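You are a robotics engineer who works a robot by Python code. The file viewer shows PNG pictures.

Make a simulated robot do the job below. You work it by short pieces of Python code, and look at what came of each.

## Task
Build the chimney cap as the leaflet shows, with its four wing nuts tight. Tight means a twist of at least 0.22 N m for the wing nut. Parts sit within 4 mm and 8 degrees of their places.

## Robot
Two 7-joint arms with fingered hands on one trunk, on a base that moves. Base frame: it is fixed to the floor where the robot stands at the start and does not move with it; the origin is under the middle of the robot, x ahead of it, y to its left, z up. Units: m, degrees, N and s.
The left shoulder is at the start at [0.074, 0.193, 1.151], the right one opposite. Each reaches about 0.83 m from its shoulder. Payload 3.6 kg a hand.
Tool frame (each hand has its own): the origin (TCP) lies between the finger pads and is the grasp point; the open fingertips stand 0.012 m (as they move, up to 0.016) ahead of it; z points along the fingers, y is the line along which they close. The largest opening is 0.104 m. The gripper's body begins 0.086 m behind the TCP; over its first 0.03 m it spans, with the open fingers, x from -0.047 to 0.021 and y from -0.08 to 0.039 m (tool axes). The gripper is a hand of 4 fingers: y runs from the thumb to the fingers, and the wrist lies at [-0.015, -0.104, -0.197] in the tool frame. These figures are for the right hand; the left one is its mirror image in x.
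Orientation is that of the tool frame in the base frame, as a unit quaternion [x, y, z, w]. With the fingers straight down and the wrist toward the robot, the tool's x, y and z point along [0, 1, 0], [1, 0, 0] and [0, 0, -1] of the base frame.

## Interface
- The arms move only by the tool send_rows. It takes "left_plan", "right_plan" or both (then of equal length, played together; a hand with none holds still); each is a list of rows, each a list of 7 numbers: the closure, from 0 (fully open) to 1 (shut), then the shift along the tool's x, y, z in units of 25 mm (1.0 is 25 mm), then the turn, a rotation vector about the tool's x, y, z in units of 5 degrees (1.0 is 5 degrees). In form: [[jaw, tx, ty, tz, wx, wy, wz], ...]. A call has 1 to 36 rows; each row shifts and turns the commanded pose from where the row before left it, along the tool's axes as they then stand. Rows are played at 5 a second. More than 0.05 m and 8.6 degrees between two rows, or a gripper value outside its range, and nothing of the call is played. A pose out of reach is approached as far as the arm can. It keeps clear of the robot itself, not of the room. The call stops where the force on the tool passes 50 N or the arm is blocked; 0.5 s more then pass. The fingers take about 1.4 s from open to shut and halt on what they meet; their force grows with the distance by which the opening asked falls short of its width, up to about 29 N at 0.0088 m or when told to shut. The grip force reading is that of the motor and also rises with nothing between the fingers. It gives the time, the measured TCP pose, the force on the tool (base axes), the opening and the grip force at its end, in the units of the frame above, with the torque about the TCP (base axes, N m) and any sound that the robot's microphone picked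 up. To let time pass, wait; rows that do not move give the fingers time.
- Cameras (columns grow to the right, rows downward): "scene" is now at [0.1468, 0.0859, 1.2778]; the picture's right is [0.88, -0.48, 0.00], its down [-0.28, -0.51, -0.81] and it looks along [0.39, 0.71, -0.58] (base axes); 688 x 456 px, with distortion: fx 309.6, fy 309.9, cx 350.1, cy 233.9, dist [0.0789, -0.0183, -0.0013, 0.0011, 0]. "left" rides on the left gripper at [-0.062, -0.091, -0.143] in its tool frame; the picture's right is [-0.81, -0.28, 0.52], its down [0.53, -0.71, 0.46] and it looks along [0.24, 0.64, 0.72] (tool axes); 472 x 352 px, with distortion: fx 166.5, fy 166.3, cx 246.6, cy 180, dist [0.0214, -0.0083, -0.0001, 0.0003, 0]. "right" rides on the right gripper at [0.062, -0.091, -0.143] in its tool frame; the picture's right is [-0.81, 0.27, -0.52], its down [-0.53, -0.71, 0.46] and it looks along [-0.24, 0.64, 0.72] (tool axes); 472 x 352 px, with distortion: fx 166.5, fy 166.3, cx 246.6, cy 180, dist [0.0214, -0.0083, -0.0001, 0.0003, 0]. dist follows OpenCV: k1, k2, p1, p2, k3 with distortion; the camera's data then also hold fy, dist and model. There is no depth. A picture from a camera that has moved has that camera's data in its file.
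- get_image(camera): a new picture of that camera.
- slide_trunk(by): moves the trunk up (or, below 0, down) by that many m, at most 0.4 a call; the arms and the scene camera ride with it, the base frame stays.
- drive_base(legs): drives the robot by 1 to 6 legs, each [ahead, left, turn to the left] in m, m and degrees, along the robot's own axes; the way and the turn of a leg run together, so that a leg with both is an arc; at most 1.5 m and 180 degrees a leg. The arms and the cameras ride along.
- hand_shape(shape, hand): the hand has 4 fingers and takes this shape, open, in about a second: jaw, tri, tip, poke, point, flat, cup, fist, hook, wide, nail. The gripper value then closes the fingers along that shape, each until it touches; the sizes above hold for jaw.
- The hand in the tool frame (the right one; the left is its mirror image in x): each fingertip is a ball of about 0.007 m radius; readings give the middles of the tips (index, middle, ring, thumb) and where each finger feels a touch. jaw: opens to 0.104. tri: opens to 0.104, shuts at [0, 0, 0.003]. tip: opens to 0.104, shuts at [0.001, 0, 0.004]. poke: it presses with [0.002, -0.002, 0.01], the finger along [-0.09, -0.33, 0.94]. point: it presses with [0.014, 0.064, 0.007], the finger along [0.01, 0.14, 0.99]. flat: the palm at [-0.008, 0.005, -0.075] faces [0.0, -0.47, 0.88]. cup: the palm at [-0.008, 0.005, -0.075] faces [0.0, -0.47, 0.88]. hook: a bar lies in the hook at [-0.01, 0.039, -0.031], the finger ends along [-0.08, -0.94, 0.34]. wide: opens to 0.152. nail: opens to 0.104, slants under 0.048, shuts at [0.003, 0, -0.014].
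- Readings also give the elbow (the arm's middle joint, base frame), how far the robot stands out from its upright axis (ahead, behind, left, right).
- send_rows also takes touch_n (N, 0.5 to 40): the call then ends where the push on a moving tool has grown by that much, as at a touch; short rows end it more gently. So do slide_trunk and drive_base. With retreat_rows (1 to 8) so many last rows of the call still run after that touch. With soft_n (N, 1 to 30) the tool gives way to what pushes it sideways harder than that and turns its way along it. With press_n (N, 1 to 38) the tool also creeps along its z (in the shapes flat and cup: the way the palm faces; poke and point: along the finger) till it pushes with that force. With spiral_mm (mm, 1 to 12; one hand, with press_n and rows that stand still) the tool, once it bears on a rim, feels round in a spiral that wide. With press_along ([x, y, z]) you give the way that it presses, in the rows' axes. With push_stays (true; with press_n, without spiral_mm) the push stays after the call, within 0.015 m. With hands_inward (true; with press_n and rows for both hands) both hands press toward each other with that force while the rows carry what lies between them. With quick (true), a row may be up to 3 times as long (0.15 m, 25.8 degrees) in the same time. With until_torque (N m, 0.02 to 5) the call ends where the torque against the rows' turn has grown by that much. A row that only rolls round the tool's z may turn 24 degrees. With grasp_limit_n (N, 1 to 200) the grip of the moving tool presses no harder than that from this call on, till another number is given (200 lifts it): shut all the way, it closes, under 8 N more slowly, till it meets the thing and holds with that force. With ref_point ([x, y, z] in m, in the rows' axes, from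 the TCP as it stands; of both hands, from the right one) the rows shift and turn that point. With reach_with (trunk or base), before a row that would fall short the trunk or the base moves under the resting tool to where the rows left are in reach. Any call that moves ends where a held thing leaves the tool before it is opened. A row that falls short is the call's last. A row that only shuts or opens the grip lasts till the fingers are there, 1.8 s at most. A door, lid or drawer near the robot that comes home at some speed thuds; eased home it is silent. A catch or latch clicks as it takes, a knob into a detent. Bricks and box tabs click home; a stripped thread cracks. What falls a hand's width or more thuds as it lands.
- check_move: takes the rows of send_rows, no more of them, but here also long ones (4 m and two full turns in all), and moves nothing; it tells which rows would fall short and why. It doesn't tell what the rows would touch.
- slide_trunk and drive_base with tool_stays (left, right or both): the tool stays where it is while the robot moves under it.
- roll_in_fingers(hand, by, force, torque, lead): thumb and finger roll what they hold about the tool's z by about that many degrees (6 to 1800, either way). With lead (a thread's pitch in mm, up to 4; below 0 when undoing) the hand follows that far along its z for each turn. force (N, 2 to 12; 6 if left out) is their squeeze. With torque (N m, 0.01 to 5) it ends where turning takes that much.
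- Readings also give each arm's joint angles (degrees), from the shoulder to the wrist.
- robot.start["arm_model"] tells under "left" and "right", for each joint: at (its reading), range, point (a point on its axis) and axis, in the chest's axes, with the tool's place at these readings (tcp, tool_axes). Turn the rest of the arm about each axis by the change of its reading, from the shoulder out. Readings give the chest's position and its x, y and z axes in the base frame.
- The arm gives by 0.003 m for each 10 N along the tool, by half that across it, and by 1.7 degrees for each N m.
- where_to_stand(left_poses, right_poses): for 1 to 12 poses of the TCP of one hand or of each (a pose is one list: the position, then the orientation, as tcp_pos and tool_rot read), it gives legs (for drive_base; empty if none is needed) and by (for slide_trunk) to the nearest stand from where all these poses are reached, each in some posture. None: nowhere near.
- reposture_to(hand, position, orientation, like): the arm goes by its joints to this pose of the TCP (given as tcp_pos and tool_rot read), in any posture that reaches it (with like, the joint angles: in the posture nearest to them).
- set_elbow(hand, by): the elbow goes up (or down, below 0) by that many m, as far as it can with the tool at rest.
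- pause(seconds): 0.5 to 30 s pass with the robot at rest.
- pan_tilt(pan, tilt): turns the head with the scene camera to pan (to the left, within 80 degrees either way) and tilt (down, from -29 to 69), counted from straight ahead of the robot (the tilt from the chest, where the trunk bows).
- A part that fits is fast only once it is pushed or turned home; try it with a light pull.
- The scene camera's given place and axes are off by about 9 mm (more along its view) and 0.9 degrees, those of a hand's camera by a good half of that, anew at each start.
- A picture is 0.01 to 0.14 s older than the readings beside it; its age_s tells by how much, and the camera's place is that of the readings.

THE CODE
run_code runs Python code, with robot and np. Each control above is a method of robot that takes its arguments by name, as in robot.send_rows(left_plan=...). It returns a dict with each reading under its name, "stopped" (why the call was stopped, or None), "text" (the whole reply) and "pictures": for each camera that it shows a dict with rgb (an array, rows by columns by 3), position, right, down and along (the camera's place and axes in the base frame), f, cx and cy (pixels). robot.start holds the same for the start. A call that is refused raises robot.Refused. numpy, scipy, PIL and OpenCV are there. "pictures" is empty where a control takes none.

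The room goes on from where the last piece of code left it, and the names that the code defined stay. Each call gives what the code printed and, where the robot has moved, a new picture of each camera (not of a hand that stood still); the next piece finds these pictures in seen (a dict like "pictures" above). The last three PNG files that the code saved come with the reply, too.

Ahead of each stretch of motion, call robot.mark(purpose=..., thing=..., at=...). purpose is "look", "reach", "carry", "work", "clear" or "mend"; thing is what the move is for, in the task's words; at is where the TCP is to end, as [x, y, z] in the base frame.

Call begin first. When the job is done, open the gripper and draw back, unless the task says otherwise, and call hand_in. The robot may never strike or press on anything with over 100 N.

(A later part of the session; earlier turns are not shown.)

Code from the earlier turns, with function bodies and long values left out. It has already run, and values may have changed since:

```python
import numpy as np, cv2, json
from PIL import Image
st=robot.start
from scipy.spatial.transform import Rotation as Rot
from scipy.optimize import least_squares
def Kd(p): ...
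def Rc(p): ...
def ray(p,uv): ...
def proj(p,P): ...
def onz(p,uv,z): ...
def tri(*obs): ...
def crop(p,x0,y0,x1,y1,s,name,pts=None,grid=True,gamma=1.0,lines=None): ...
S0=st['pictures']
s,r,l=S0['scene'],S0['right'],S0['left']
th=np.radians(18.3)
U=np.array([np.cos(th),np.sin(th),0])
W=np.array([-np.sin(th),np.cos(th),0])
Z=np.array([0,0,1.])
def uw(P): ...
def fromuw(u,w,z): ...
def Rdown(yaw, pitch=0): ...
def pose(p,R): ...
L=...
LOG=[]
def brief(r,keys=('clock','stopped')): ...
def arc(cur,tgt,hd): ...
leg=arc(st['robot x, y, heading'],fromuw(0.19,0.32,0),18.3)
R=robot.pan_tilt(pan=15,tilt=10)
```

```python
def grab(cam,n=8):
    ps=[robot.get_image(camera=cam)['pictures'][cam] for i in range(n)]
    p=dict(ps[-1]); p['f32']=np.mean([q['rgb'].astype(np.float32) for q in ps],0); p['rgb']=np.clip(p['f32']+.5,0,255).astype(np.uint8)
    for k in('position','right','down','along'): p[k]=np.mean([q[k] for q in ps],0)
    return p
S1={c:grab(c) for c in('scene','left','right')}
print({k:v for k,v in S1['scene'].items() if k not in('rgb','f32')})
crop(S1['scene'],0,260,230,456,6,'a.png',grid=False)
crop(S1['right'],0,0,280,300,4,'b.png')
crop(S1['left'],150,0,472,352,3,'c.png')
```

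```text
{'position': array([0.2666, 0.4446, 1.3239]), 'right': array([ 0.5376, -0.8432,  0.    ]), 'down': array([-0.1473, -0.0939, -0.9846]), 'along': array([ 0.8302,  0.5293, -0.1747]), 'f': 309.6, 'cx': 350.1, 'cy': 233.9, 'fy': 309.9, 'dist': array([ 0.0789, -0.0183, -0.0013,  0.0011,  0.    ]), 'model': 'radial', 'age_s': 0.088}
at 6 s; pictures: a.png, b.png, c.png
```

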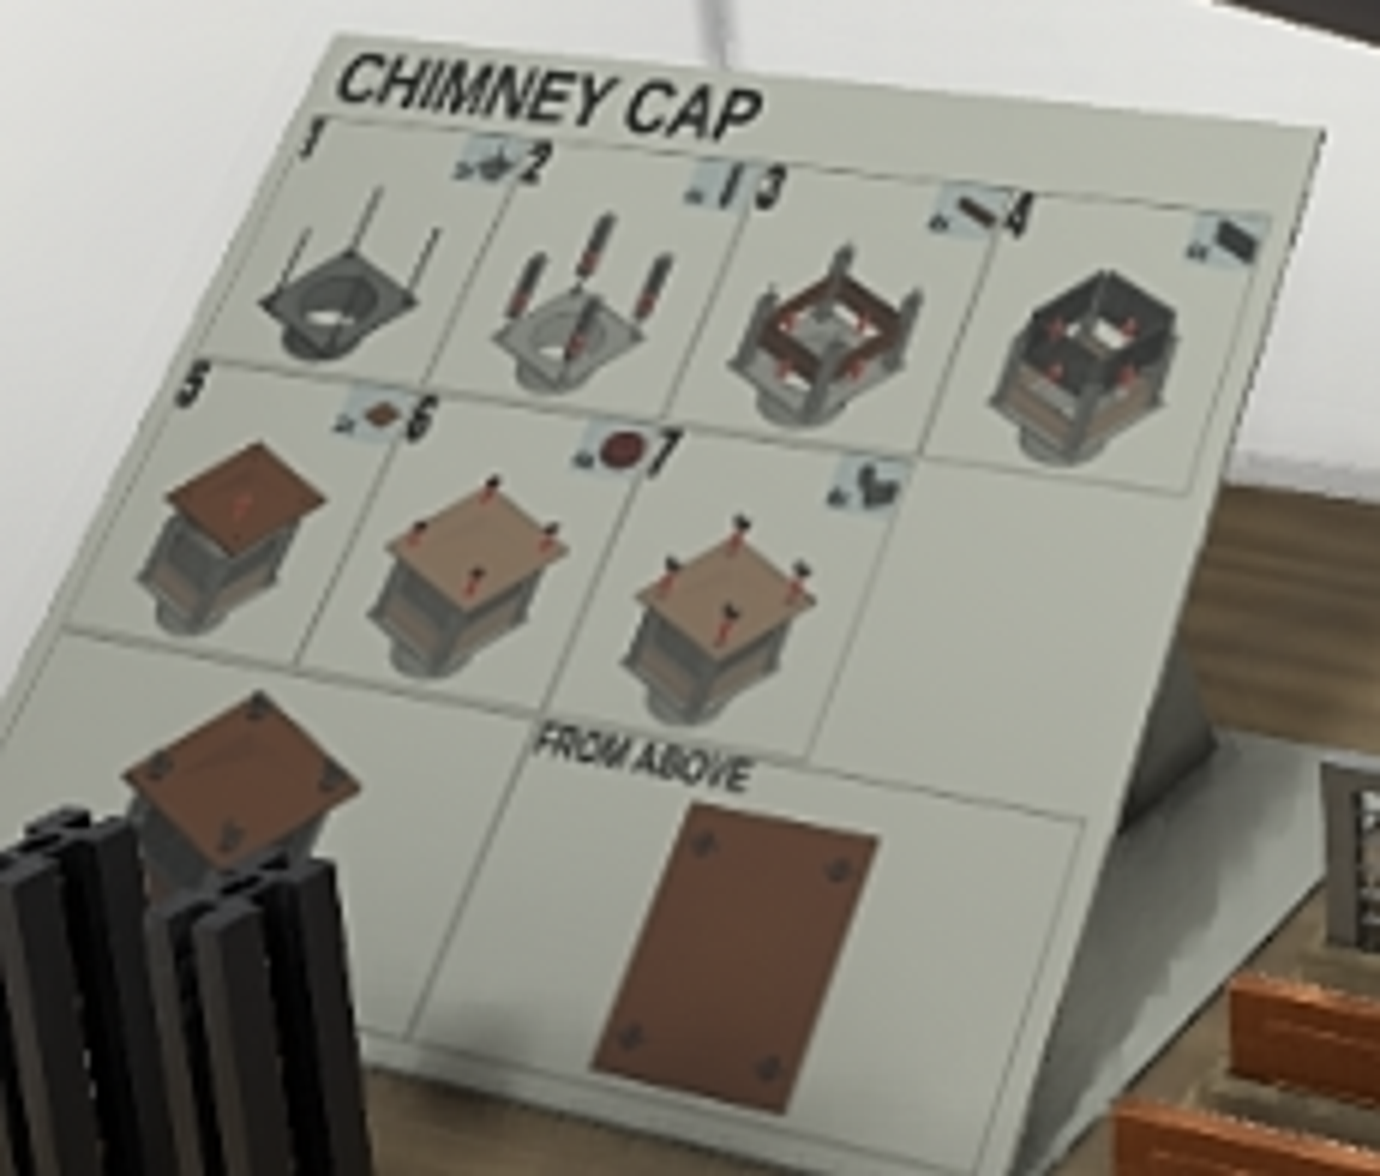

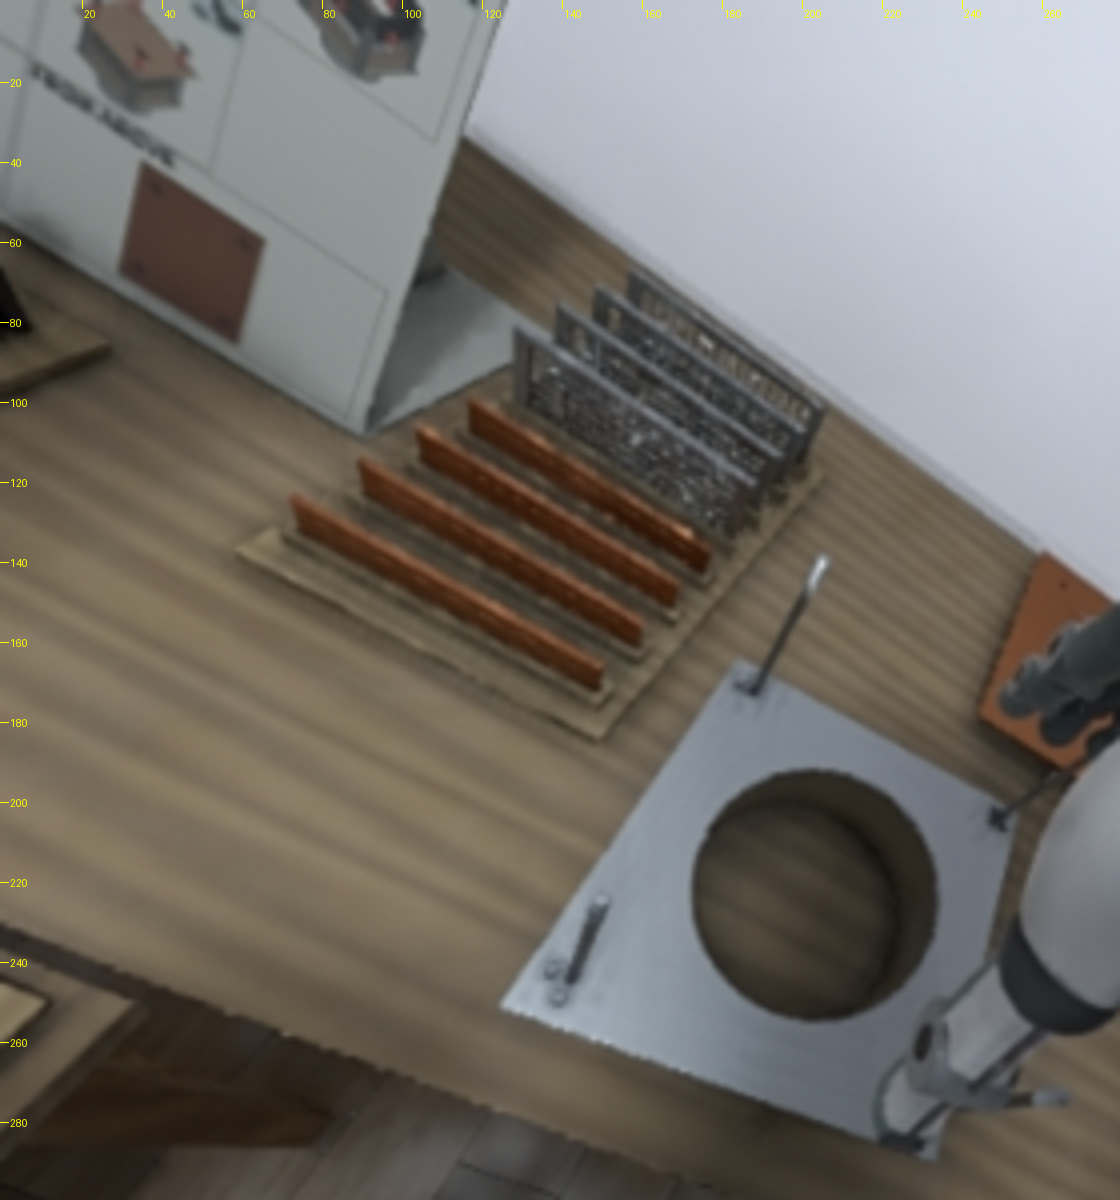

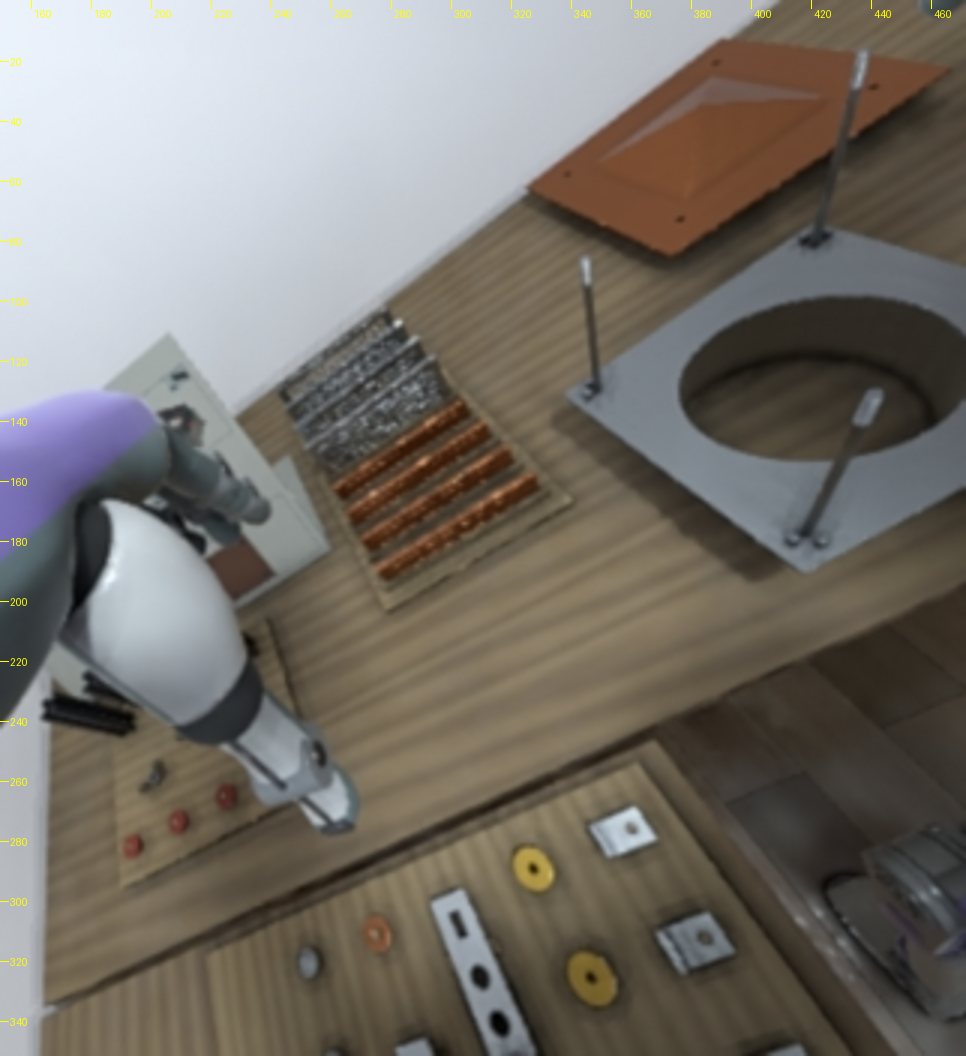

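```python
p=S1['scene']
K,d=Kd(p)
# rectify the leaflet
c_px=np.array([[55.5,265.5],[220.5,281.3],[180.3,396.2],[10.5,365]],float)  # TL, TR, frame pts
cs=np.array([[53,279.3],[211.3,295.5],[180.3,396.2],[10.5,364.8]],float)
un=cv2.undistortPoints(cs[:,None],K,d)[:,0]
dst=np.array([[40,100],[1440,100],[1440,900],[40,900]],float)
H=cv2.getPerspectiveTransform(dst.astype(np.float32),un.astype(np.float32))
xx,yy=np.meshgrid(np.arange(1480),np.arange(1000))
q=cv2.perspectiveTransform(np.stack([xx,yy],-1).reshape(-1,1,2).astype(np.float64),H)[:,0]
uv,_=cv2.projectPoints(np.c_[q,np.ones(len(q))],np.zeros(3),np.zeros(3),K,d)
uv=uv.reshape(1000,1480,2).astype(np.float32)
Image.fromarray(cv2.remap(p['rgb'],uv[...,0],uv[...,1],cv2.INTER_LANCZOS4)).save('a.png')
crop(p,0,385,70,456,12,'b.png',gamma=0.5)
crop(p,180,340,340,456,8,'c.png',gamma=0.8)
AM=st['arm_model']
def fk_chest(h,q):
    m=AM[h]; Rm=np.eye(3); t=np.zeros(3); pts=[]
    for i in range(7):
        a=np.array(m['axis'][i]);a=a/np.linalg.norm(a);pp=np.array(m['point'][i])
        pts.append(Rm@pp+t)
        Ri=Rot.from_rotvec(a*np.radians(q[i]-m['at'][i])).as_matrix()
        t=t+Rm@(pp-Ri@pp); Rm=Rm@Ri
    T0=np.array(m['tool_axes']).T; u_,_,v_=np.linalg.svd(T0);T0=u_@v_
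    return Rm@np.array(m['tcp'])+t,Rm@T0,np.array(pts)
def chest(r):
    M=np.array(r['chest axes']).T;u_,_,v_=np.linalg.svd(M)
    return np.array(r['chest position']),u_@v_
def fk(h,q,ch):
    p,Rm,pts=fk_chest(h,q); return ch[0]+ch[1]@p,ch[1]@Rm,ch[0]+pts@ch[1].T
def tp(r,h): return np.array(r[h+'_tcp_pos']),Rot.from_quat(r[h+'_tool_rot']).as_matrix()
CH=chest(R)
for h in('left','right'):
    p_,R_,pts=fk(h,R[h+'_joint angles'],CH);print(p_,R[h+'_tcp_pos'],pts[3],R[h+'_elbow'])
    p_,R_,pts=fk_chest(h,[0]*7);print('zero',p_,pts)
```

```text
[0.2487 0.8294 1.1869] [0.2487, 0.8279, 1.1866] [-0.0068  0.8613  1.1421] [-0.0051, 0.8597, 1.1425]
zero [-0.0151  0.1775 -0.8205] [[ 0.02    0.1246  0.    ]
 [ 0.02    0.1926  0.    ]
 [ 0.02    0.1926 -0.0936]
 [ 0.0492  0.1926 -0.3121]
 [ 0.0201  0.1926 -0.4042]
 [ 0.0202  0.1925 -0.6001]
 [ 0.0202  0.1925 -0.6551]]
[0.4002 0.5185 1.1578] [0.4008, 0.5169, 1.158] [0.4871 0.259  1.2852] [0.4856, 0.2591, 1.283]
zero [-0.0152 -0.1777 -0.8204] [[ 0.02   -0.1246  0.    ]
 [ 0.02   -0.1926  0.    ]
 [ 0.02   -0.1926 -0.0936]
 [ 0.0492 -0.1926 -0.312 ]
 [ 0.02   -0.1927 -0.4041]
 [ 0.0201 -0.1927 -0.6   ]
 [ 0.02   -0.1927 -0.655 ]]
at 6 s; pictures: a.png, b.png, c.png
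```

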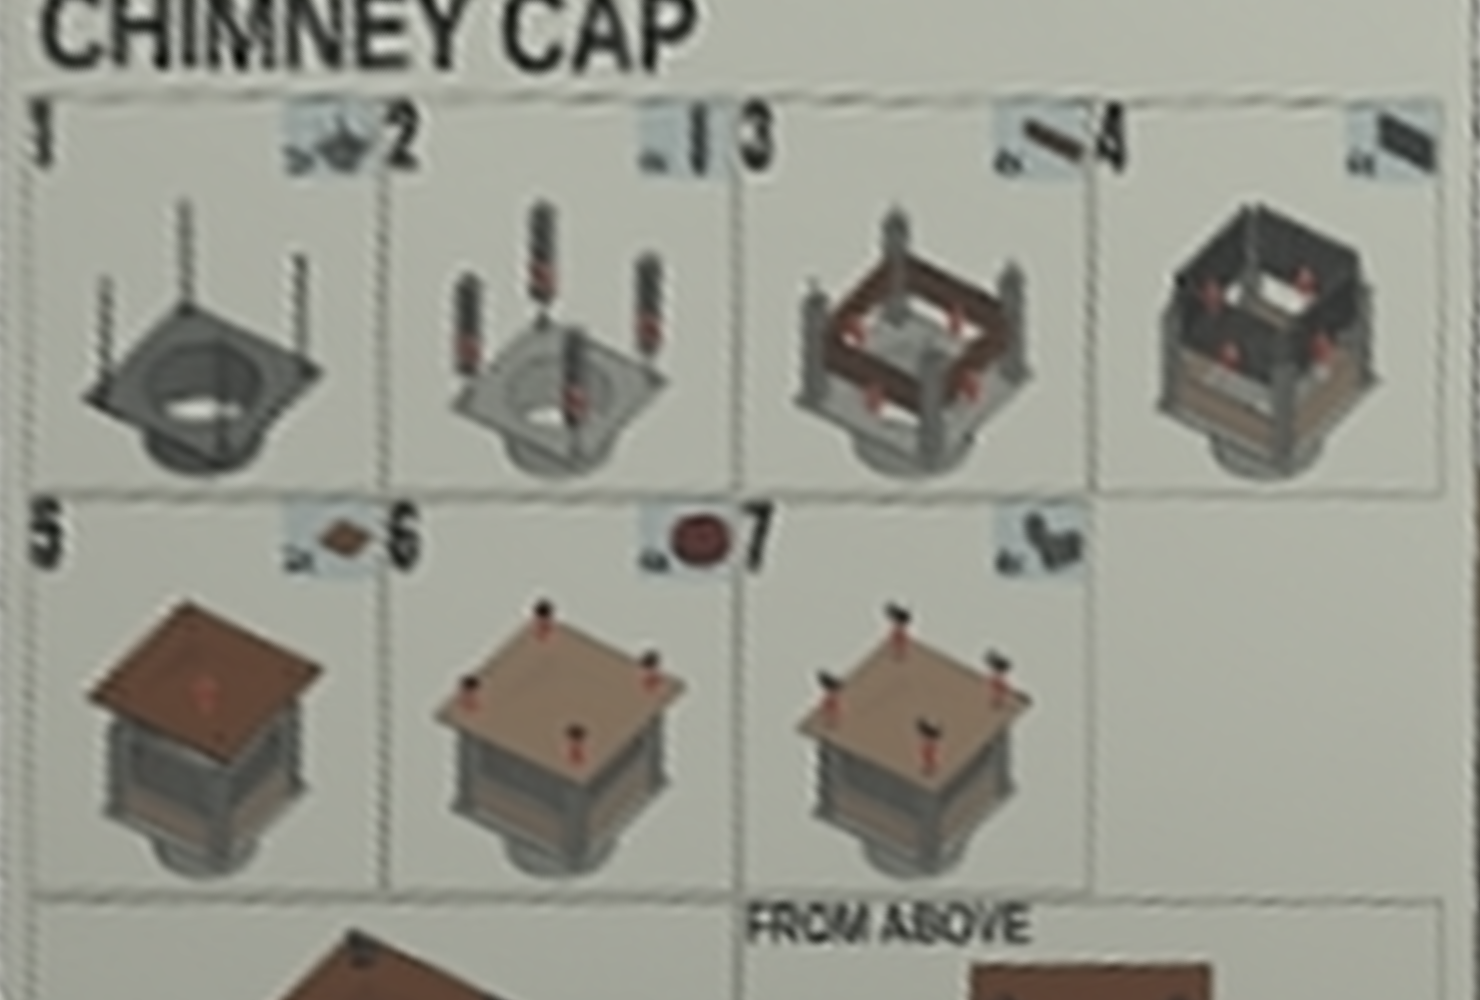

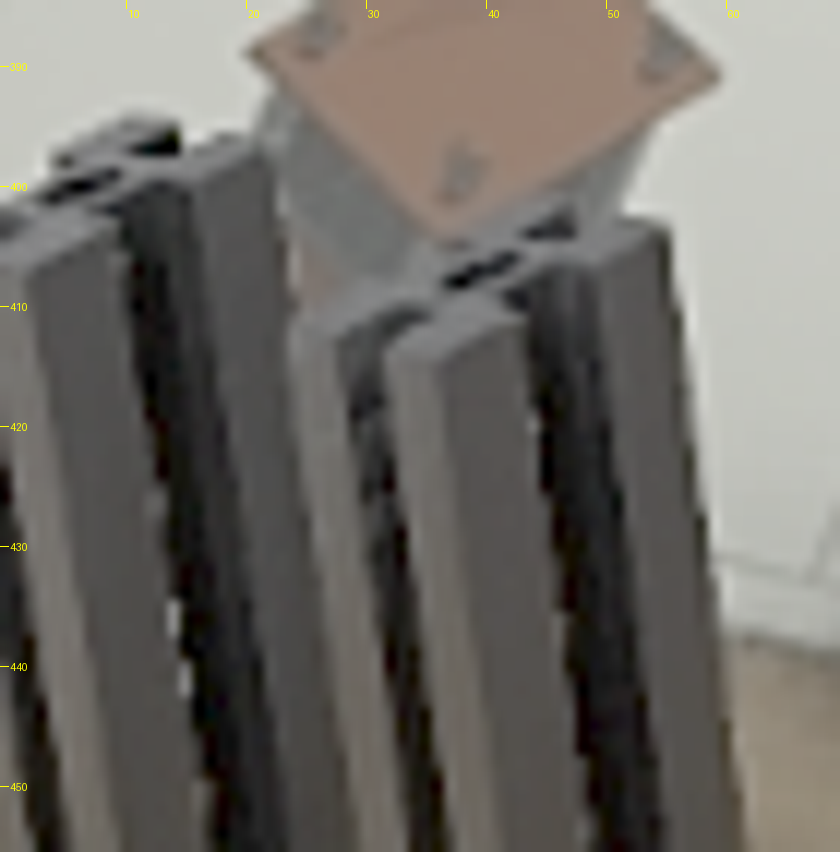

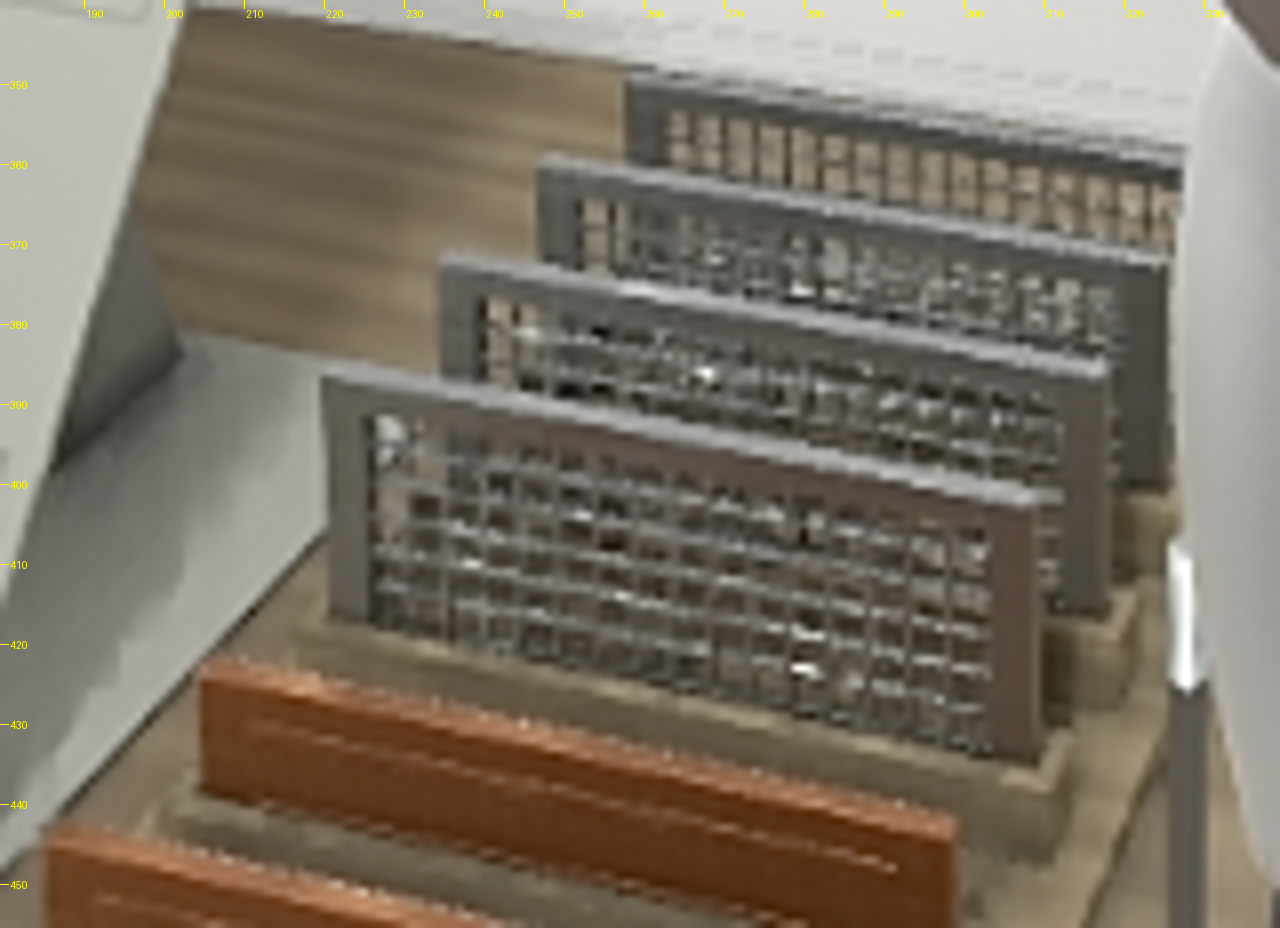

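```python
from scipy.interpolate import CubicSpline, PchipInterpolator
from scipy.spatial.transform import Slerp, RotationSpline
YAW0=18.3
def RT(yaw=0,pitch=0,roll=0):
    # bench-relative: fingers down, tool y at yaw from U; pitch tilts fingers toward tool +y; roll about tool y
    return Rdown(YAW0+yaw,pitch)@Rot.from_euler('y',roll,degrees=True).as_matrix()
def ik(h,p,Rm,ch,q0,wreg=0.002):
    lo,hi=np.array(AM[h]['range']).T; q0=np.clip(np.array(q0,float),lo+.5,hi-.5)
    def f(q):
        pp,RR,_=fk(h,q,ch)
        return np.r_[(pp-p)*1000,np.degrees(Rot.from_matrix(RR@Rm.T).as_rotvec())*2,wreg*(q-q0)]
    s=least_squares(f,q0,bounds=(lo,hi),max_nfev=60)
    return s.x,np.linalg.norm(s.fun[:3]),np.linalg.norm(s.fun[3:6])/2
def path(wps,v=0.03,wv=6.5,nmin=2,n=None,ease=True):
    """wps: list of (p,R,jaw); returns a list of (p,R,jaw), first is the start"""
    P=np.array([w[0] for w in wps],float);Rs=Rot.from_matrix(np.array([w[1] for w in wps]));J=np.array([w[2] for w in wps],float)
    seg=np.maximum(np.linalg.norm(np.diff(P,axis=0),axis=1)/v,np.degrees((Rs[:-1].inv()*Rs[1:]).magnitude())/wv)
    seg=np.maximum(seg,1e-3);s=np.r_[0,np.cumsum(seg)]
    if n is None: n=max(nmin,int(np.ceil(s[-1]+(1.5 if ease else 0))))
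    wt=np.ones(n)
    if ease and n>=5: wt[0]=wt[-1]=0.45;wt[1]=wt[-2]=0.8
    t=np.r_[0,np.cumsum(wt)];t=np.minimum(t/t[-1]*s[-1],s[-1])
    Pp=PchipInterpolator(s,P@np.array([U,W,Z]).T)(t)@np.array([U,W,Z]);Rr=Slerp(s,Rs)(t).as_matrix();Jj=np.interp(t,s,J)
    return [(Pp[i],Rr[i],Jj[i]) for i in range(n+1)]
def torows(pl):
    rows=[]
    for a,b in zip(pl[:-1],pl[1:]):
        t=a[1].T@(b[0]-a[0])/0.025; w=np.degrees(Rot.from_matrix(a[1].T@b[1]).as_rotvec())/5
        rows.append([float(np.clip(b[2],0,1))]+[float(x) for x in t]+[float(x) for x in w])
    return rows
JAW={'left':0.,'right':0.}
def cur(h): 
    p,Rm=tp(R,h); return (p,Rm,JAW[h])
def chk(h,pl):
    r=robot.check_move(**{h+'_plan':torows(pl)}); print(r['text']); return r
def go(h,pl,quiet=False,**kw):
    global R
    rows=torows(pl) if isinstance(pl[0],tuple) else pl
    R=robot.send_rows(**{h+'_plan':rows},**kw); JAW[h]=rows[-1][0]; LOG.append(R['text'])
    if not quiet: show(h)
    return R
STD=('clock','left_','right_','trunk travel','robot x','stands out','chest ','head pan')
def show(h):
    p,Rm=tp(R,h)
    print(f"t={R['clock']} stop={R['stopped']} {h} uw={uw(p)} F={R[h+'_ft_force']} T={R[h+'_torque']} w={R[h+'_width']} ff={R[h+'_finger_force']} q={R[h+'_joint angles']}")
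    for ln in R['text'].split('\n'):
        if not ln.startswith(STD) or ('touch' in ln) or ('mean' in ln): print('   ',ln)
pl=path([cur('right'),(fromuw(.54,.15,1.14),RT(20,15),0),(fromuw(.56,.03,1.02),RT(45,25),0)])
print(len(pl));chk('right',pl)
q=R['right_joint angles']
for a in pl[1:]:
    q,e1,e2=ik('right',a[0],a[1],CH,q)
print(q,e1,e2,uw(fk('right',q,CH)[2][3]))
# reach of the left arm
for n,pp,RR in [('post1',fromuw(.74,.93,.95),RT(0)),('post1',fromuw(.74,.93,.95),RT(90)),('post4',fromuw(.74,1.14,.95),RT(90)),('post4',fromuw(.74,1.14,.95),RT(0)),('mesh4',fromuw(1.02,.64,.91),RT(0)),('wash4',fromuw(.6,1.15,.85),RT(70))]:
    q,e1,e2=ik('left',pp,RR,CH,[60,30,0,40,0,-40,0]);print(n,q.round(0),round(e1,1),round(e2,1))
    print(robot.where_to_stand(left_poses=[pose(pp,RR)])['text'])
```

```text
16
right hand would fall short: row 3, 4, 5, 6, 7, 8, 9, 10, 11, 12, 13, 14, 15 (row 3: the arm would meet the robot's body; short by 0.032 m and 3.0 degrees; another posture of the arm reaches the last pose; with reach_with the robot looks for a place from which the rows are in reach)
right fingertips at the last pose, as now bent (base frame): [[0.541, 0.255, 1.042], [0.557, 0.249, 1.041], [0.571, 0.24, 1.045], [0.498, 0.157, 0.993]]
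[  46.4154  131.4382  -46.324   133.3157 -144.5408  -30.0366 -125.7651] 0.001979087707894305 0.0008312539915486717 [ 0.2224 -0.126   1.3389]
post1 [ 83.  50.  17.  48.  38. -86. -40.] 0.0 0.0
legs: [[0.225, 0.0, 0.0]]
by: 0.0
post1 [ 86.  34.  12.  56. -23. -96.  49.] 0.0 0.0
legs: [[0.15, 0.0, 0.0]]
by: 0.0
post4 [104.  51.  -1.  11. -16. -44.  52.] 31.7 20.6
legs: None
by: None
post4 [102.  58.  21.  11.  28. -44. -67.] 41.6 29.3
legs: None
by: None
mesh4 [107.  14. -13.  11.  22. -39. -12.] 20.8 13.9
legs: [[0.225, 0.0, 0.0]]
by: 0.0
wash4 [ 87.  59.  37.  11. -14. -43.   9.] 8.0 5.6
legs: [[0.0, 0.075, 0.0]]
by: -0.1
at 6 s; pictures: scene
```

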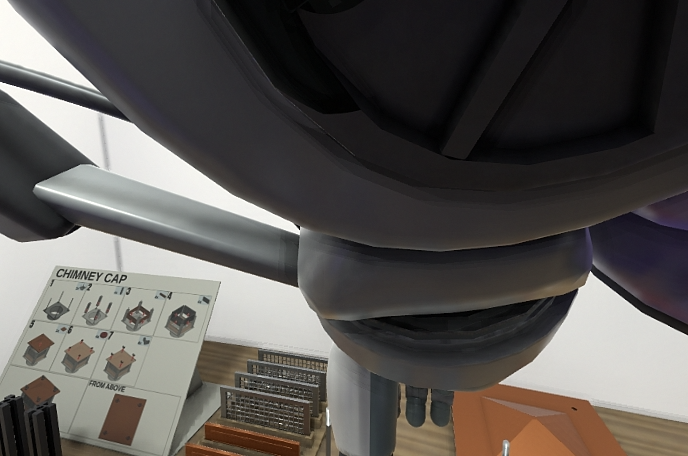

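```python
for wps in [
 [(fromuw(.62,.22,1.15),RT(10,15),0),(fromuw(.66,.0,1.04),RT(35,25),0)],
 [(fromuw(.64,.25,1.14),RT(0,5),0),(fromuw(.68,.05,1.08),RT(15,15),0),(fromuw(.64,-.03,1.0),RT(35,20),0)],
 [(fromuw(.66,.25,1.16),RT(0,25),0),(fromuw(.70,.05,1.10),RT(15,35),0),(fromuw(.66,-.02,1.02),RT(35,30),0)],
 ]:
    pl=path([cur('right')]+wps);print(len(pl));r_=chk('right',pl)
print(r_.keys())
def swivel(h,p,Rm,ch,seed=None):
    lo,hi=np.array(AM[h]['range']).T;out=[]
    sg=1 if h=='left' else -1
    for q3 in range(-60,141,20):
        best=None
        for q5,q6 in((0,-50),(60,-70),(-60,-70),(100,-90)):
            q0=np.array([60,40,q3*sg,70,q5*sg,q6*sg,0.])
            def f(x):
                q=np.r_[x[:2],q3*sg,x[2:]];pp,RR,_=fk(h,q,ch)
                return np.r_[(pp-p)*1000,np.degrees(Rot.from_matrix(RR@Rm.T).as_rotvec())*2]
            s=least_squares(f,np.delete(q0,2),bounds=(np.delete(lo,2),np.delete(hi,2)),max_nfev=40)
            if best is None or s.cost<best.cost:best=s
            if s.cost<.5:break
        if best.cost<.5:
            q=np.r_[best.x[:2],q3*sg,best.x[2:]];out.append(q);print(q.round(0),'elbow',uw(fk(h,q,ch)[2][3]).round(2))
    return out
swivel('right',fromuw(.64,-.03,1.0),RT(35,20),CH);
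```

```text
17
right hand would fall short: row 14, 15, 16 (row 14: joint 7 at its end (1 is at the shoulder); short by 0.014 m and 2.0 degrees; another posture of the arm reaches the last pose; with reach_with the robot looks for a place from which the rows are in reach)
right fingertips at the last pose, as now bent (base frame): [[0.654, 0.254, 1.062], [0.668, 0.245, 1.061], [0.681, 0.233, 1.065], [0.595, 0.165, 1.013]]
19
right hand would fall short: row 16, 17, 18 (row 16: joint 7 at its end (1 is at the shoulder); short by 0.022 m and 4.0 degrees; another posture of the arm reaches the last pose; with reach_with the robot looks for a place from which the rows are in reach)
right fingertips at the last pose, as now bent (base frame): [[0.645, 0.221, 1.017], [0.66, 0.211, 1.016], [0.672, 0.2, 1.02], [0.584, 0.129, 0.978]]
19
right hand would fall short: row 16, 17, 18 (row 16: joint 7 at its end (1 is at the shoulder); short by 0.021 m and 4.0 degrees; another posture of the arm reaches the last pose; with reach_with the robot looks for a place from which the rows are in reach)
right fingertips at the last pose, as now bent (base frame): [[0.659, 0.233, 1.047], [0.673, 0.224, 1.046], [0.685, 0.212, 1.05], [0.603, 0.148, 0.989]]
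dict_keys(['stopped', 'text', 'right hand would fall short', 'right fingertips at the last pose, as now bent (base frame)', 'pictures'])
[  3.  71.  40. 118. -79.  55. 156.] elbow [ 0.24 -0.18  1.06]
[ 55. 109. -40. 118. -32.  23. 123.] elbow [ 0.24 -0.18  1.24]
[ 83. 103. -60. 118. -53.  30. 140.] elbow [ 0.23 -0.19  1.19]
[107. 101. -80. 118. -61.  35. 146.] elbow [ 0.23 -0.19  1.16]
[ 131.  101. -100.  118.  -66.   39.  150.] elbow [ 0.23 -0.19  1.14]
[ 155.  103. -120.  118.  -71.   45.  153.] elbow [ 0.23 -0.19  1.11]
at 6 s; pictures: scene
```

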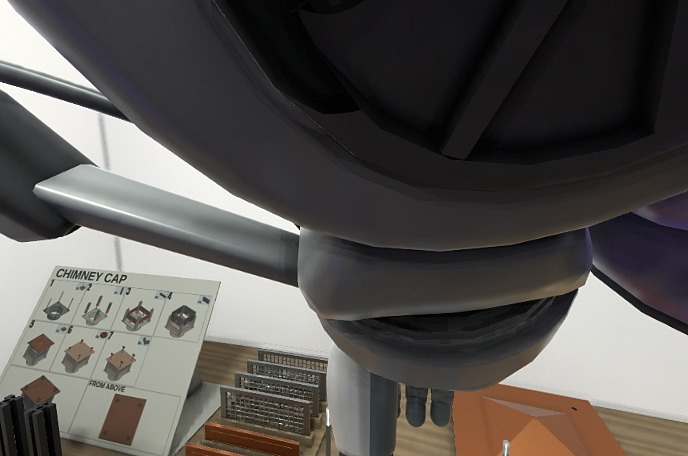

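```python
ZC={}
for h in('left','right'):
    m=AM[h];Rm=np.eye(3);ax=[]
    for i in range(7):
        a=np.array(m['axis'][i]);a/=np.linalg.norm(a);ax.append(Rm@a)
        Rm=Rm@Rot.from_rotvec(a*np.radians(-m['at'][i])).as_matrix()
    p0,R0,pts=fk_chest(h,[0]*7)
    ZC[h]=dict(ax=np.round(ax),p0=p0,R0=R0,S=pts[1],E=pts[3],Wr=pts[5])
    print(h,np.round(ax,2).tolist(),R0.T@(pts[5]-p0))
def ikall(h,p,Rm,ch,n=72,lim=True):
    z=ZC[h];lo,hi=np.array(AM[h]['range']).T;ax=z['ax']
    pc=ch[1].T@(p-ch[0]);Rt=ch[1].T@Rm;Rtot=Rt@z['R0'].T
    wr=pc+Rtot@(z['Wr']-z['p0']);d=wr-z['S'];D=np.linalg.norm(d)
    a=z['E']-z['S'];b=z['Wr']-z['E']
    qs=np.radians(np.arange(11,160,.25));dd=np.linalg.norm(a+Rot.from_rotvec(np.outer(qs,ax[3])).apply(b),axis=1)
    if D>dd[0] or D<dd[-1]: return np.zeros((0,7)),np.zeros((0,3))
    q4=np.interp(-D,-dd,qs);R4=Rot.from_rotvec(ax[3]*q4);d0=a+R4.apply(b)
    Ra=Rot.align_vectors([d],[d0])[0]
    sw=np.linspace(0,2*np.pi,n,endpoint=False)
    Rs=Rot.from_rotvec(np.outer(sw,d/D))*Ra
    sq=lambda i:''.join('XYZ'[int(np.argmax(abs(x)))] for x in ax[i:i+3]);sg=lambda i:ax[i:i+3].sum(1)
    e=Rs.as_euler(sq(0),degrees=True);wrap=lambda x:(x+180)%360-180
    e2=np.c_[wrap(e[:,0]+180),wrap(180-e[:,1]),wrap(e[:,2]+180)]
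    w=((Rs*R4).inv()*Rot.from_matrix(Rtot)).as_euler(sq(4),degrees=True)
    w2=np.c_[wrap(w[:,0]+180),-w[:,1],wrap(w[:,2]+180)]
    el=ch[0]+(z['S']+Rs.apply(a))@ch[1].T
    Q=np.vstack([np.c_[E*sg(0),np.full(n,np.degrees(q4)),Wq*sg(4)] for E in(e,e2) for Wq in(w,w2)]);EL=np.vstack([el]*4)
    ok=((Q>=lo)&(Q<=hi)).all(1) if lim else np.ones(len(Q),bool)
    return Q[ok],EL[ok]
def post(h,p,Rm,ch=None,n=24):
    Q,EL=ikall(h,p,Rm,ch or CH,n)
    for q,e in zip(Q,EL): print(q.round(0),'elbow',uw(e).round(2))
    if not len(Q):print('none')
for a in [(fromuw(.66,.04,1.08),RT(50,0)),(fromuw(.68,.04,1.04),RT(45,20))]:
    print('--');post('right',*a)
```

```text
left [[0.0, -1.0, 0.0], [1.0, 0.0, 0.0], [-0.0, 0.0, 1.0], [-0.0, -1.0, 0.0], [-0.0, 0.0, 1.0], [-0.0, -1.0, 0.0], [-0.0, 0.0, 1.0]] [ 0.015  -0.1044 -0.1973]
right [[0.0, -1.0, 0.0], [-1.0, 0.0, 0.0], [-0.0, 0.0, -1.0], [-0.0, -1.0, -0.0], [0.0, 0.0, -1.0], [0.0, -1.0, -0.0], [0.0, 0.0, -1.0]] [-0.015  -0.1045 -0.1973]
--
[ 168.  -18.  124.  107. -100.  -87. -124.] elbow [0.48 0.19 1.37]
[ 165.   74. -120.  107.  118.  -65.  -21.] elbow [ 0.35 -0.17  1.22]
[122.  74. -69. 107. 108. -76. -15.] elbow [ 0.37 -0.17  1.17]
[ 94.  67. -33. 107.  99. -88. -13.] elbow [ 0.39 -0.16  1.11]
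[  84.   56.  -15.  107.   91. -101.  -11.] elbow [ 0.42 -0.14  1.07]
[  81.   45.   -3.  107.   82. -113.  -12.] elbow [ 0.45 -0.1   1.04]
[168. -18. 124. 107.  80.  87.  56.] elbow [0.48 0.19 1.37]
[ 165.   74. -120.  107.  -62.   65.  159.] elbow [ 0.35 -0.17  1.22]
[122.  74. -69. 107. -72.  76. 165.] elbow [ 0.37 -0.17  1.17]
[ 94.  67. -33. 107. -81.  88. 167.] elbow [ 0.39 -0.16  1.11]
[ 84.  56. -15. 107. -89. 101. 169.] elbow [ 0.42 -0.14  1.07]
[ 81.  45.  -3. 107. -98. 113. 168.] elbow [ 0.45 -0.1   1.04]
[ 16. 126.  12. 107. 146. -46. -41.] elbow [ 0.33 -0.13  1.33]
[  8. 115.  29. 107. 130. -54. -29.] elbow [ 0.34 -0.16  1.28]
[-15. 106.  60. 107. 118. -65. -21.] elbow [ 0.35 -0.17  1.22]
[-58. 106. 111. 107. 108. -76. -15.] elbow [ 0.37 -0.17  1.17]
[ 18. 137.   1. 107. -13.  41. 123.] elbow [ 0.33 -0.09  1.37]
[ 16. 126.  12. 107. -34.  46. 139.] elbow [ 0.33 -0.13  1.33]
[  8. 115.  29. 107. -50.  54. 151.] elbow [ 0.34 -0.16  1.28]
[-15. 106.  60. 107. -62.  65. 159.] elbow [ 0.35 -0.17  1.22]
[-58. 106. 111. 107. -72.  76. 165.] elbow [ 0.37 -0.17  1.17]
--
[ 60.  37.  17. 114.  78. -99. -21.] elbow [ 0.41 -0.08  0.95]
[  64.   26.   23.  114.   69. -111.  -24.] elbow [ 0.44 -0.03  0.94]
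[ 144.  -18.  108.  114.  -68. -113. -132.] elbow [0.54 0.19 1.27]
[ 155.  -13.  120.  114.  -76. -101. -137.] elbow [0.52 0.17 1.32]
[ 165.   -6.  131.  114.  -84.  -88. -139.] elbow [0.49 0.13 1.36]
[ 74.  84. -34. 114. 112. -47. -25.] elbow [ 0.31 -0.19  1.13]
[ 53.  73.  -5. 114. 101. -60. -20.] elbow [ 0.32 -0.18  1.08]
[ 53.  61.   4. 114.  93. -73. -19.] elbow [ 0.35 -0.15  1.02]
[ 56.  49.  11. 114.  86. -86. -19.] elbow [ 0.37 -0.12  0.98]
[  60.   37.   17.  114. -102.   99.  159.] elbow [ 0.41 -0.08  0.95]
[  64.   26.   23.  114. -111.  111.  156.] elbow [ 0.44 -0.03  0.94]
[144. -18. 108. 114. 112. 113.  48.] elbow [0.54 0.19 1.27]
[155. -13. 120. 114. 104. 101.  43.] elbow [0.52 0.17 1.32]
[165.  -6. 131. 114.  96.  88.  41.] elbow [0.49 0.13 1.36]
[ 74.  84. -34. 114. -68.  47. 155.] elbow [ 0.31 -0.19  1.13]
[ 53.  73.  -5. 114. -79.  60. 160.] elbow [ 0.32 -0.18  1.08]
[ 53.  61.   4. 114. -87.  73. 161.] elbow [ 0.35 -0.15  1.02]
[ 56.  49.  11. 114. -94.  86. 161.] elbow [ 0.37 -0.12  0.98]
[  12.  146.  -19.  114. -123.  -38. -126.] elbow [ 0.36 -0.06  1.38]
[  16.  134.  -12.  114. -144.  -29. -110.] elbow [ 0.34 -0.11  1.35]
[ 21. 110.   2. 114. 149. -27. -53.] elbow [ 0.3  -0.17  1.25]
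[ 11.  98.  20. 114. 126. -36. -34.] elbow [ 0.3  -0.19  1.2 ]
[ 12. 146. -19. 114.  57.  38.  54.] elbow [ 0.36 -0.06  1.38]
[ 16. 134. -12. 114.  36.  29.  70.] elbow [ 0.34 -0.11  1.35]
[ 20. 122.  -6. 114.   4.  24.  98.] elbow [ 0.32 -0.14  1.31]
[ 21. 110.   2. 114. -31.  27. 127.] elbow [ 0.3  -0.17  1.25]
[ 11.  98.  20. 114. -54.  36. 146.] elbow [ 0.3  -0.19  1.2 ]
at 6 s; pictures: none, as the robot has not moved
```

```python
def cam_in_tool(h,r,p):
    tpos,tR=tp(r,h); return tR.T@(p['position']-tpos), tR.T@Rc(p)
CT={h:cam_in_tool(h,st,S0[h]) for h in('left','right')}
print(CT)
def vcam(h,p,Rm):
    c=dict(S0[h]);c['position']=p+Rm@CT[h][0];M=Rm@CT[h][1];c['right'],c['down'],c['along']=M.T;return c
RODS=[fromuw(u,w,1.05) for u in(.532,.726) for w in(.257,.451)]
ROOF=[fromuw(u,w,.86) for u in(.85,1.12) for w in(-.02,.26)]
for a in [(fromuw(.66,.04,1.10),RT(50,0)),(fromuw(.68,.06,1.04),RT(45,20)),(fromuw(.70,.08,1.04),RT(35,25)),(fromuw(.70,.08,1.04),RT(55,25)),(fromuw(.72,.08,1.05),RT(55,20,15))]:
    c=vcam('right',*a);print(uw(c['position']),proj(c,RODS).round(0).tolist(),proj(c,ROOF).round(0).tolist())
post('right',fromuw(.70,.08,1.04),RT(55,25))
```

```text
{'left': (array([-0.064 , -0.0894, -0.1429]), array([[-0.8094,  0.5344,  0.2434],
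       [-0.2758, -0.7119,  0.6459],
       [ 0.5184,  0.4557,  0.7236]])), 'right': (array([ 0.061 , -0.0898, -0.1442]), array([[-0.8109, -0.5313, -0.2453],
       [ 0.2726, -0.714 ,  0.6449],
       [-0.5178,  0.4561,  0.7238]]))}
[0.5555 0.0104 1.2442] [[88.0, 76.0], [90.0, -4.0], [225.0, 109.0], [203.0, 46.0]] [[264.0, 250.0], [234.0, 161.0], [318.0, 228.0], [288.0, 162.0]]
[0.5423 0.0086 1.1448] [[24.0, 40.0], [35.0, -12.0], [208.0, 113.0], [171.0, 63.0]] [[267.0, 281.0], [211.0, 183.0], [310.0, 245.0], [263.0, 183.0]]
[0.5484 0.0483 1.1327] [[-58.0, 45.0], [-15.0, -2.0], [182.0, 115.0], [126.0, 54.0]] [[262.0, 288.0], [189.0, 191.0], [294.0, 239.0], [242.0, 182.0]]
[ 0.5684 -0.0016  1.1327] [[48.0, 50.0], [78.0, 23.0], [215.0, 130.0], [189.0, 90.0]] [[270.0, 327.0], [216.0, 204.0], [324.0, 285.0], [272.0, 209.0]]
[ 0.6235 -0.0202  1.165 ] [[50.0, 108.0], [90.0, 76.0], [210.0, 139.0], [191.0, 105.0]] [[295.0, 335.0], [235.0, 209.0], [370.0, 287.0], [300.0, 206.0]]
[ 63.  33.  12. 108.  82. -96. -28.] elbow [ 0.43 -0.06  0.95]
[  67.   22.   20.  108.   73. -108.  -31.] elbow [ 0.46 -0.01  0.94]
[ 154.  -13.  125.  108.  -75. -105. -139.] elbow [0.53 0.17 1.31]
[ 163.   -6.  136.  108.  -84.  -93. -141.] elbow [0.5  0.13 1.35]
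[ 148.   79. -118.  108.  138.  -37.  -50.] elbow [ 0.34 -0.18  1.18]
[ 89.  77. -51. 108. 121. -47. -38.] elbow [ 0.35 -0.18  1.12]
[ 67.  68. -20. 108. 108. -59. -32.] elbow [ 0.36 -0.16  1.07]
[ 61.  56.  -6. 108.  99. -71. -28.] elbow [ 0.38 -0.14  1.02]
[ 61.  45.   4. 108.  90. -83. -27.] elbow [ 0.4  -0.1   0.98]
[ 63.  33.  12. 108. -98.  96. 152.] elbow [ 0.43 -0.06  0.95]
[  67.   22.   20.  108. -107.  108.  149.] elbow [ 0.46 -0.01  0.94]
[154. -13. 125. 108. 105. 105.  41.] elbow [0.53 0.17 1.31]
[163.  -6. 136. 108.  96.  93.  39.] elbow [0.5  0.13 1.35]
[ 148.   79. -118.  108.  -42.   37.  130.] elbow [ 0.34 -0.18  1.18]
[ 89.  77. -51. 108. -59.  47. 142.] elbow [ 0.35 -0.18  1.12]
[ 67.  68. -20. 108. -72.  59. 148.] elbow [ 0.36 -0.16  1.07]
[ 61.  56.  -6. 108. -81.  71. 152.] elbow [ 0.38 -0.14  1.02]
[ 61.  45.   4. 108. -90.  83. 153.] elbow [ 0.4  -0.1   0.98]
[   4.  145.  -11.  108. -124.  -45. -128.] elbow [ 0.39 -0.07  1.37]
[   6.  133.   -2.  108. -143.  -36. -115.] elbow [ 0.37 -0.11  1.33]
[ -3. 110.  24. 108. 162. -31. -69.] elbow [ 0.34 -0.17  1.24]
[-32. 101.  62. 108. 138. -37. -50.] elbow [ 0.34 -0.18  1.18]
[  4. 145. -11. 108.  56.  45.  52.] elbow [ 0.39 -0.07  1.37]
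[  6. 133.  -2. 108.  37.  36.  65.] elbow [ 0.37 -0.11  1.33]
[  5. 121.   8. 108.  11.  30.  86.] elbow [ 0.35 -0.14  1.29]
[ -3. 110.  24. 108. -18.  31. 111.] elbow [ 0.34 -0.17  1.24]
[-32. 101.  62. 108. -42.  37. 130.] elbow [ 0.34 -0.18  1.18]
at 6 s; pictures: none, as the robot has not moved
```

```python
PK=(fromuw(.72,.07,1.10),RT(55,12,15))
Q,EL=ikall('right',*PK,CH,72)
q0=np.array(R['right_joint angles'])
for q,e in zip(Q,EL):
    if q[5]<0 and 40<q[0]<125 and q[1]<100: print(q.round(0),uw(e).round(2))
qt=Q[np.argmin(np.abs(Q-[85,58,-25,105,105,-85,-15]).sum(1))]
for t in np.linspace(0,1,11):
    p_,R_,pts=fk('right',q0+(qt-q0)*t,CH);print(round(t,1),uw(p_).round(2),uw(pts[5]).round(2),uw(pts[3]).round(2))
print(proj(vcam('right',*PK),RODS).round())
```

```text
[  90.   34.   -3.   83.   86. -111.  -20.] [ 0.5  -0.06  1.05]
[  90.   31.    1.   83.   82. -115.  -20.] [ 0.51 -0.04  1.04]
[121.  62. -71.  83. 127. -76. -30.] [ 0.43 -0.14  1.16]
[115.  61. -62.  83. 123. -79. -28.] [ 0.43 -0.14  1.15]
[109.  60. -54.  83. 119. -82. -26.] [ 0.44 -0.14  1.14]
[105.  57. -46.  83. 115. -85. -25.] [ 0.44 -0.13  1.12]
[101.  55. -39.  83. 111. -88. -24.] [ 0.45 -0.13  1.11]
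[ 98.  53. -32.  83. 107. -91. -22.] [ 0.46 -0.12  1.1 ]
[ 95.  50. -26.  83. 104. -94. -21.] [ 0.46 -0.11  1.09]
[ 93.  47. -21.  83. 100. -98. -21.] [ 0.47 -0.1   1.08]
[  92.   44.  -16.   83.   97. -101.  -20.] [ 0.48 -0.09  1.07]
[  91.   41.  -12.   83.   93. -104.  -20.] [ 0.48 -0.08  1.06]
[  90.   38.   -7.   83.   90. -108.  -20.] [ 0.49 -0.07  1.05]
0.0 [0.54 0.37 1.16] [0.44 0.35 1.35] [0.54 0.09 1.29]
0.1 [0.47 0.41 1.16] [0.48 0.33 1.37] [0.55 0.07 1.26]
0.2 [0.42 0.45 1.24] [0.52 0.3  1.38] [0.55 0.05 1.24]
0.3 [0.43 0.45 1.37] [0.56 0.26 1.38] [0.55 0.03 1.21]
0.4 [0.52 0.4  1.48] [0.59 0.22 1.38] [0.55 0.   1.19]
0.5 [0.66 0.32 1.53] [0.63 0.17 1.37] [ 0.54 -0.02  1.17]
0.6 [0.8  0.23 1.49] [0.65 0.13 1.35] [ 0.53 -0.04  1.15]
0.7 [0.88 0.16 1.37] [0.68 0.07 1.33] [ 0.52 -0.06  1.13]
0.8 [0.88 0.11 1.24] [0.69 0.02 1.31] [ 0.5  -0.08  1.11]
0.9 [0.82 0.09 1.14] [ 0.7  -0.03  1.28] [ 0.48 -0.09  1.1 ]
1.0 [0.72 0.07 1.1 ] [ 0.69 -0.08  1.26] [ 0.46 -0.11  1.09]
[[ 65. 136.]
 [ 94.  86.]
 [206. 149.]
 [191. 106.]]
at 6 s; pictures: none, as the robot has not moved
```

```python
robot.mark(purpose='clear',thing='view of the base plate',at=PK[0].tolist())
try:
    R=robot.reposture_to(hand='right',position=PK[0].tolist(),orientation=Rot.from_matrix(PK[1]).as_quat().tolist(),like=[float(x) for x in qt]);show('right')
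    robot.mark(purpose='look',thing='base plate and parts',at=R['left_tcp_pos'])
    R=robot.pan_tilt(pan=22,tilt=48);show('left')
except robot.Refused as e: print('refused',e)
```

```text
t=10.7 stop=None right uw=[0.7199 0.0704 1.0995] F=[-0.4, 0.1, 0.5] T=[0.0, -0.02, -0.03] w=0.1037 ff=0.1 q=[94.8, 49.3, -25.7, 83.0, 103.2, -94.6, -21.0]
t=12.1 stop=None left uw=[0.4961 0.7079 1.1866] F=[-0.3, 0.0, 0.0] T=[0.0, 0.02, 0.01] w=0.1037 ff=0.1 q=[-1.7, 82.6, 93.3, 121.8, 101.3, -112.6, 26.5]
at 12 s; pictures: scene, right
```

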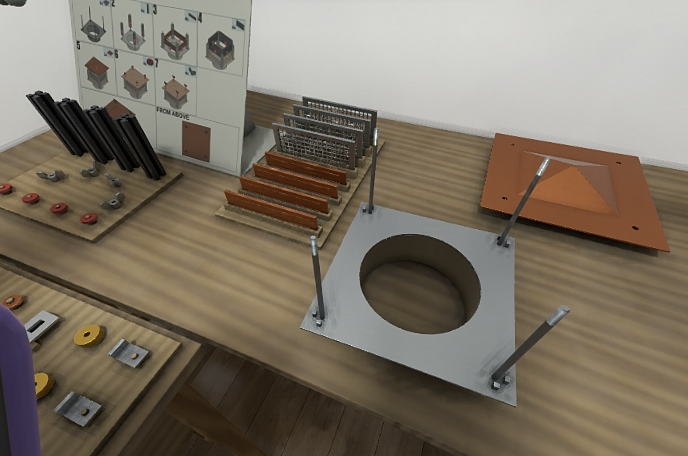

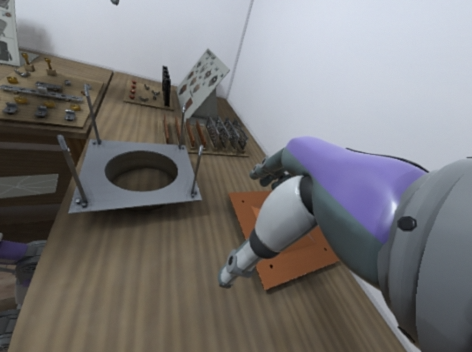

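```python
S2={c:grab(c) for c in('scene','left','right')};R2=R
crop(S2['scene'],290,110,590,420,4,'a.png')
crop(S2['scene'],0,80,200,250,7,'b.png',gamma=0.7)
crop(S2['scene'],470,120,688,265,6,'c.png')
```

```text
at 12 s; pictures: a.png, b.png, c.png
```

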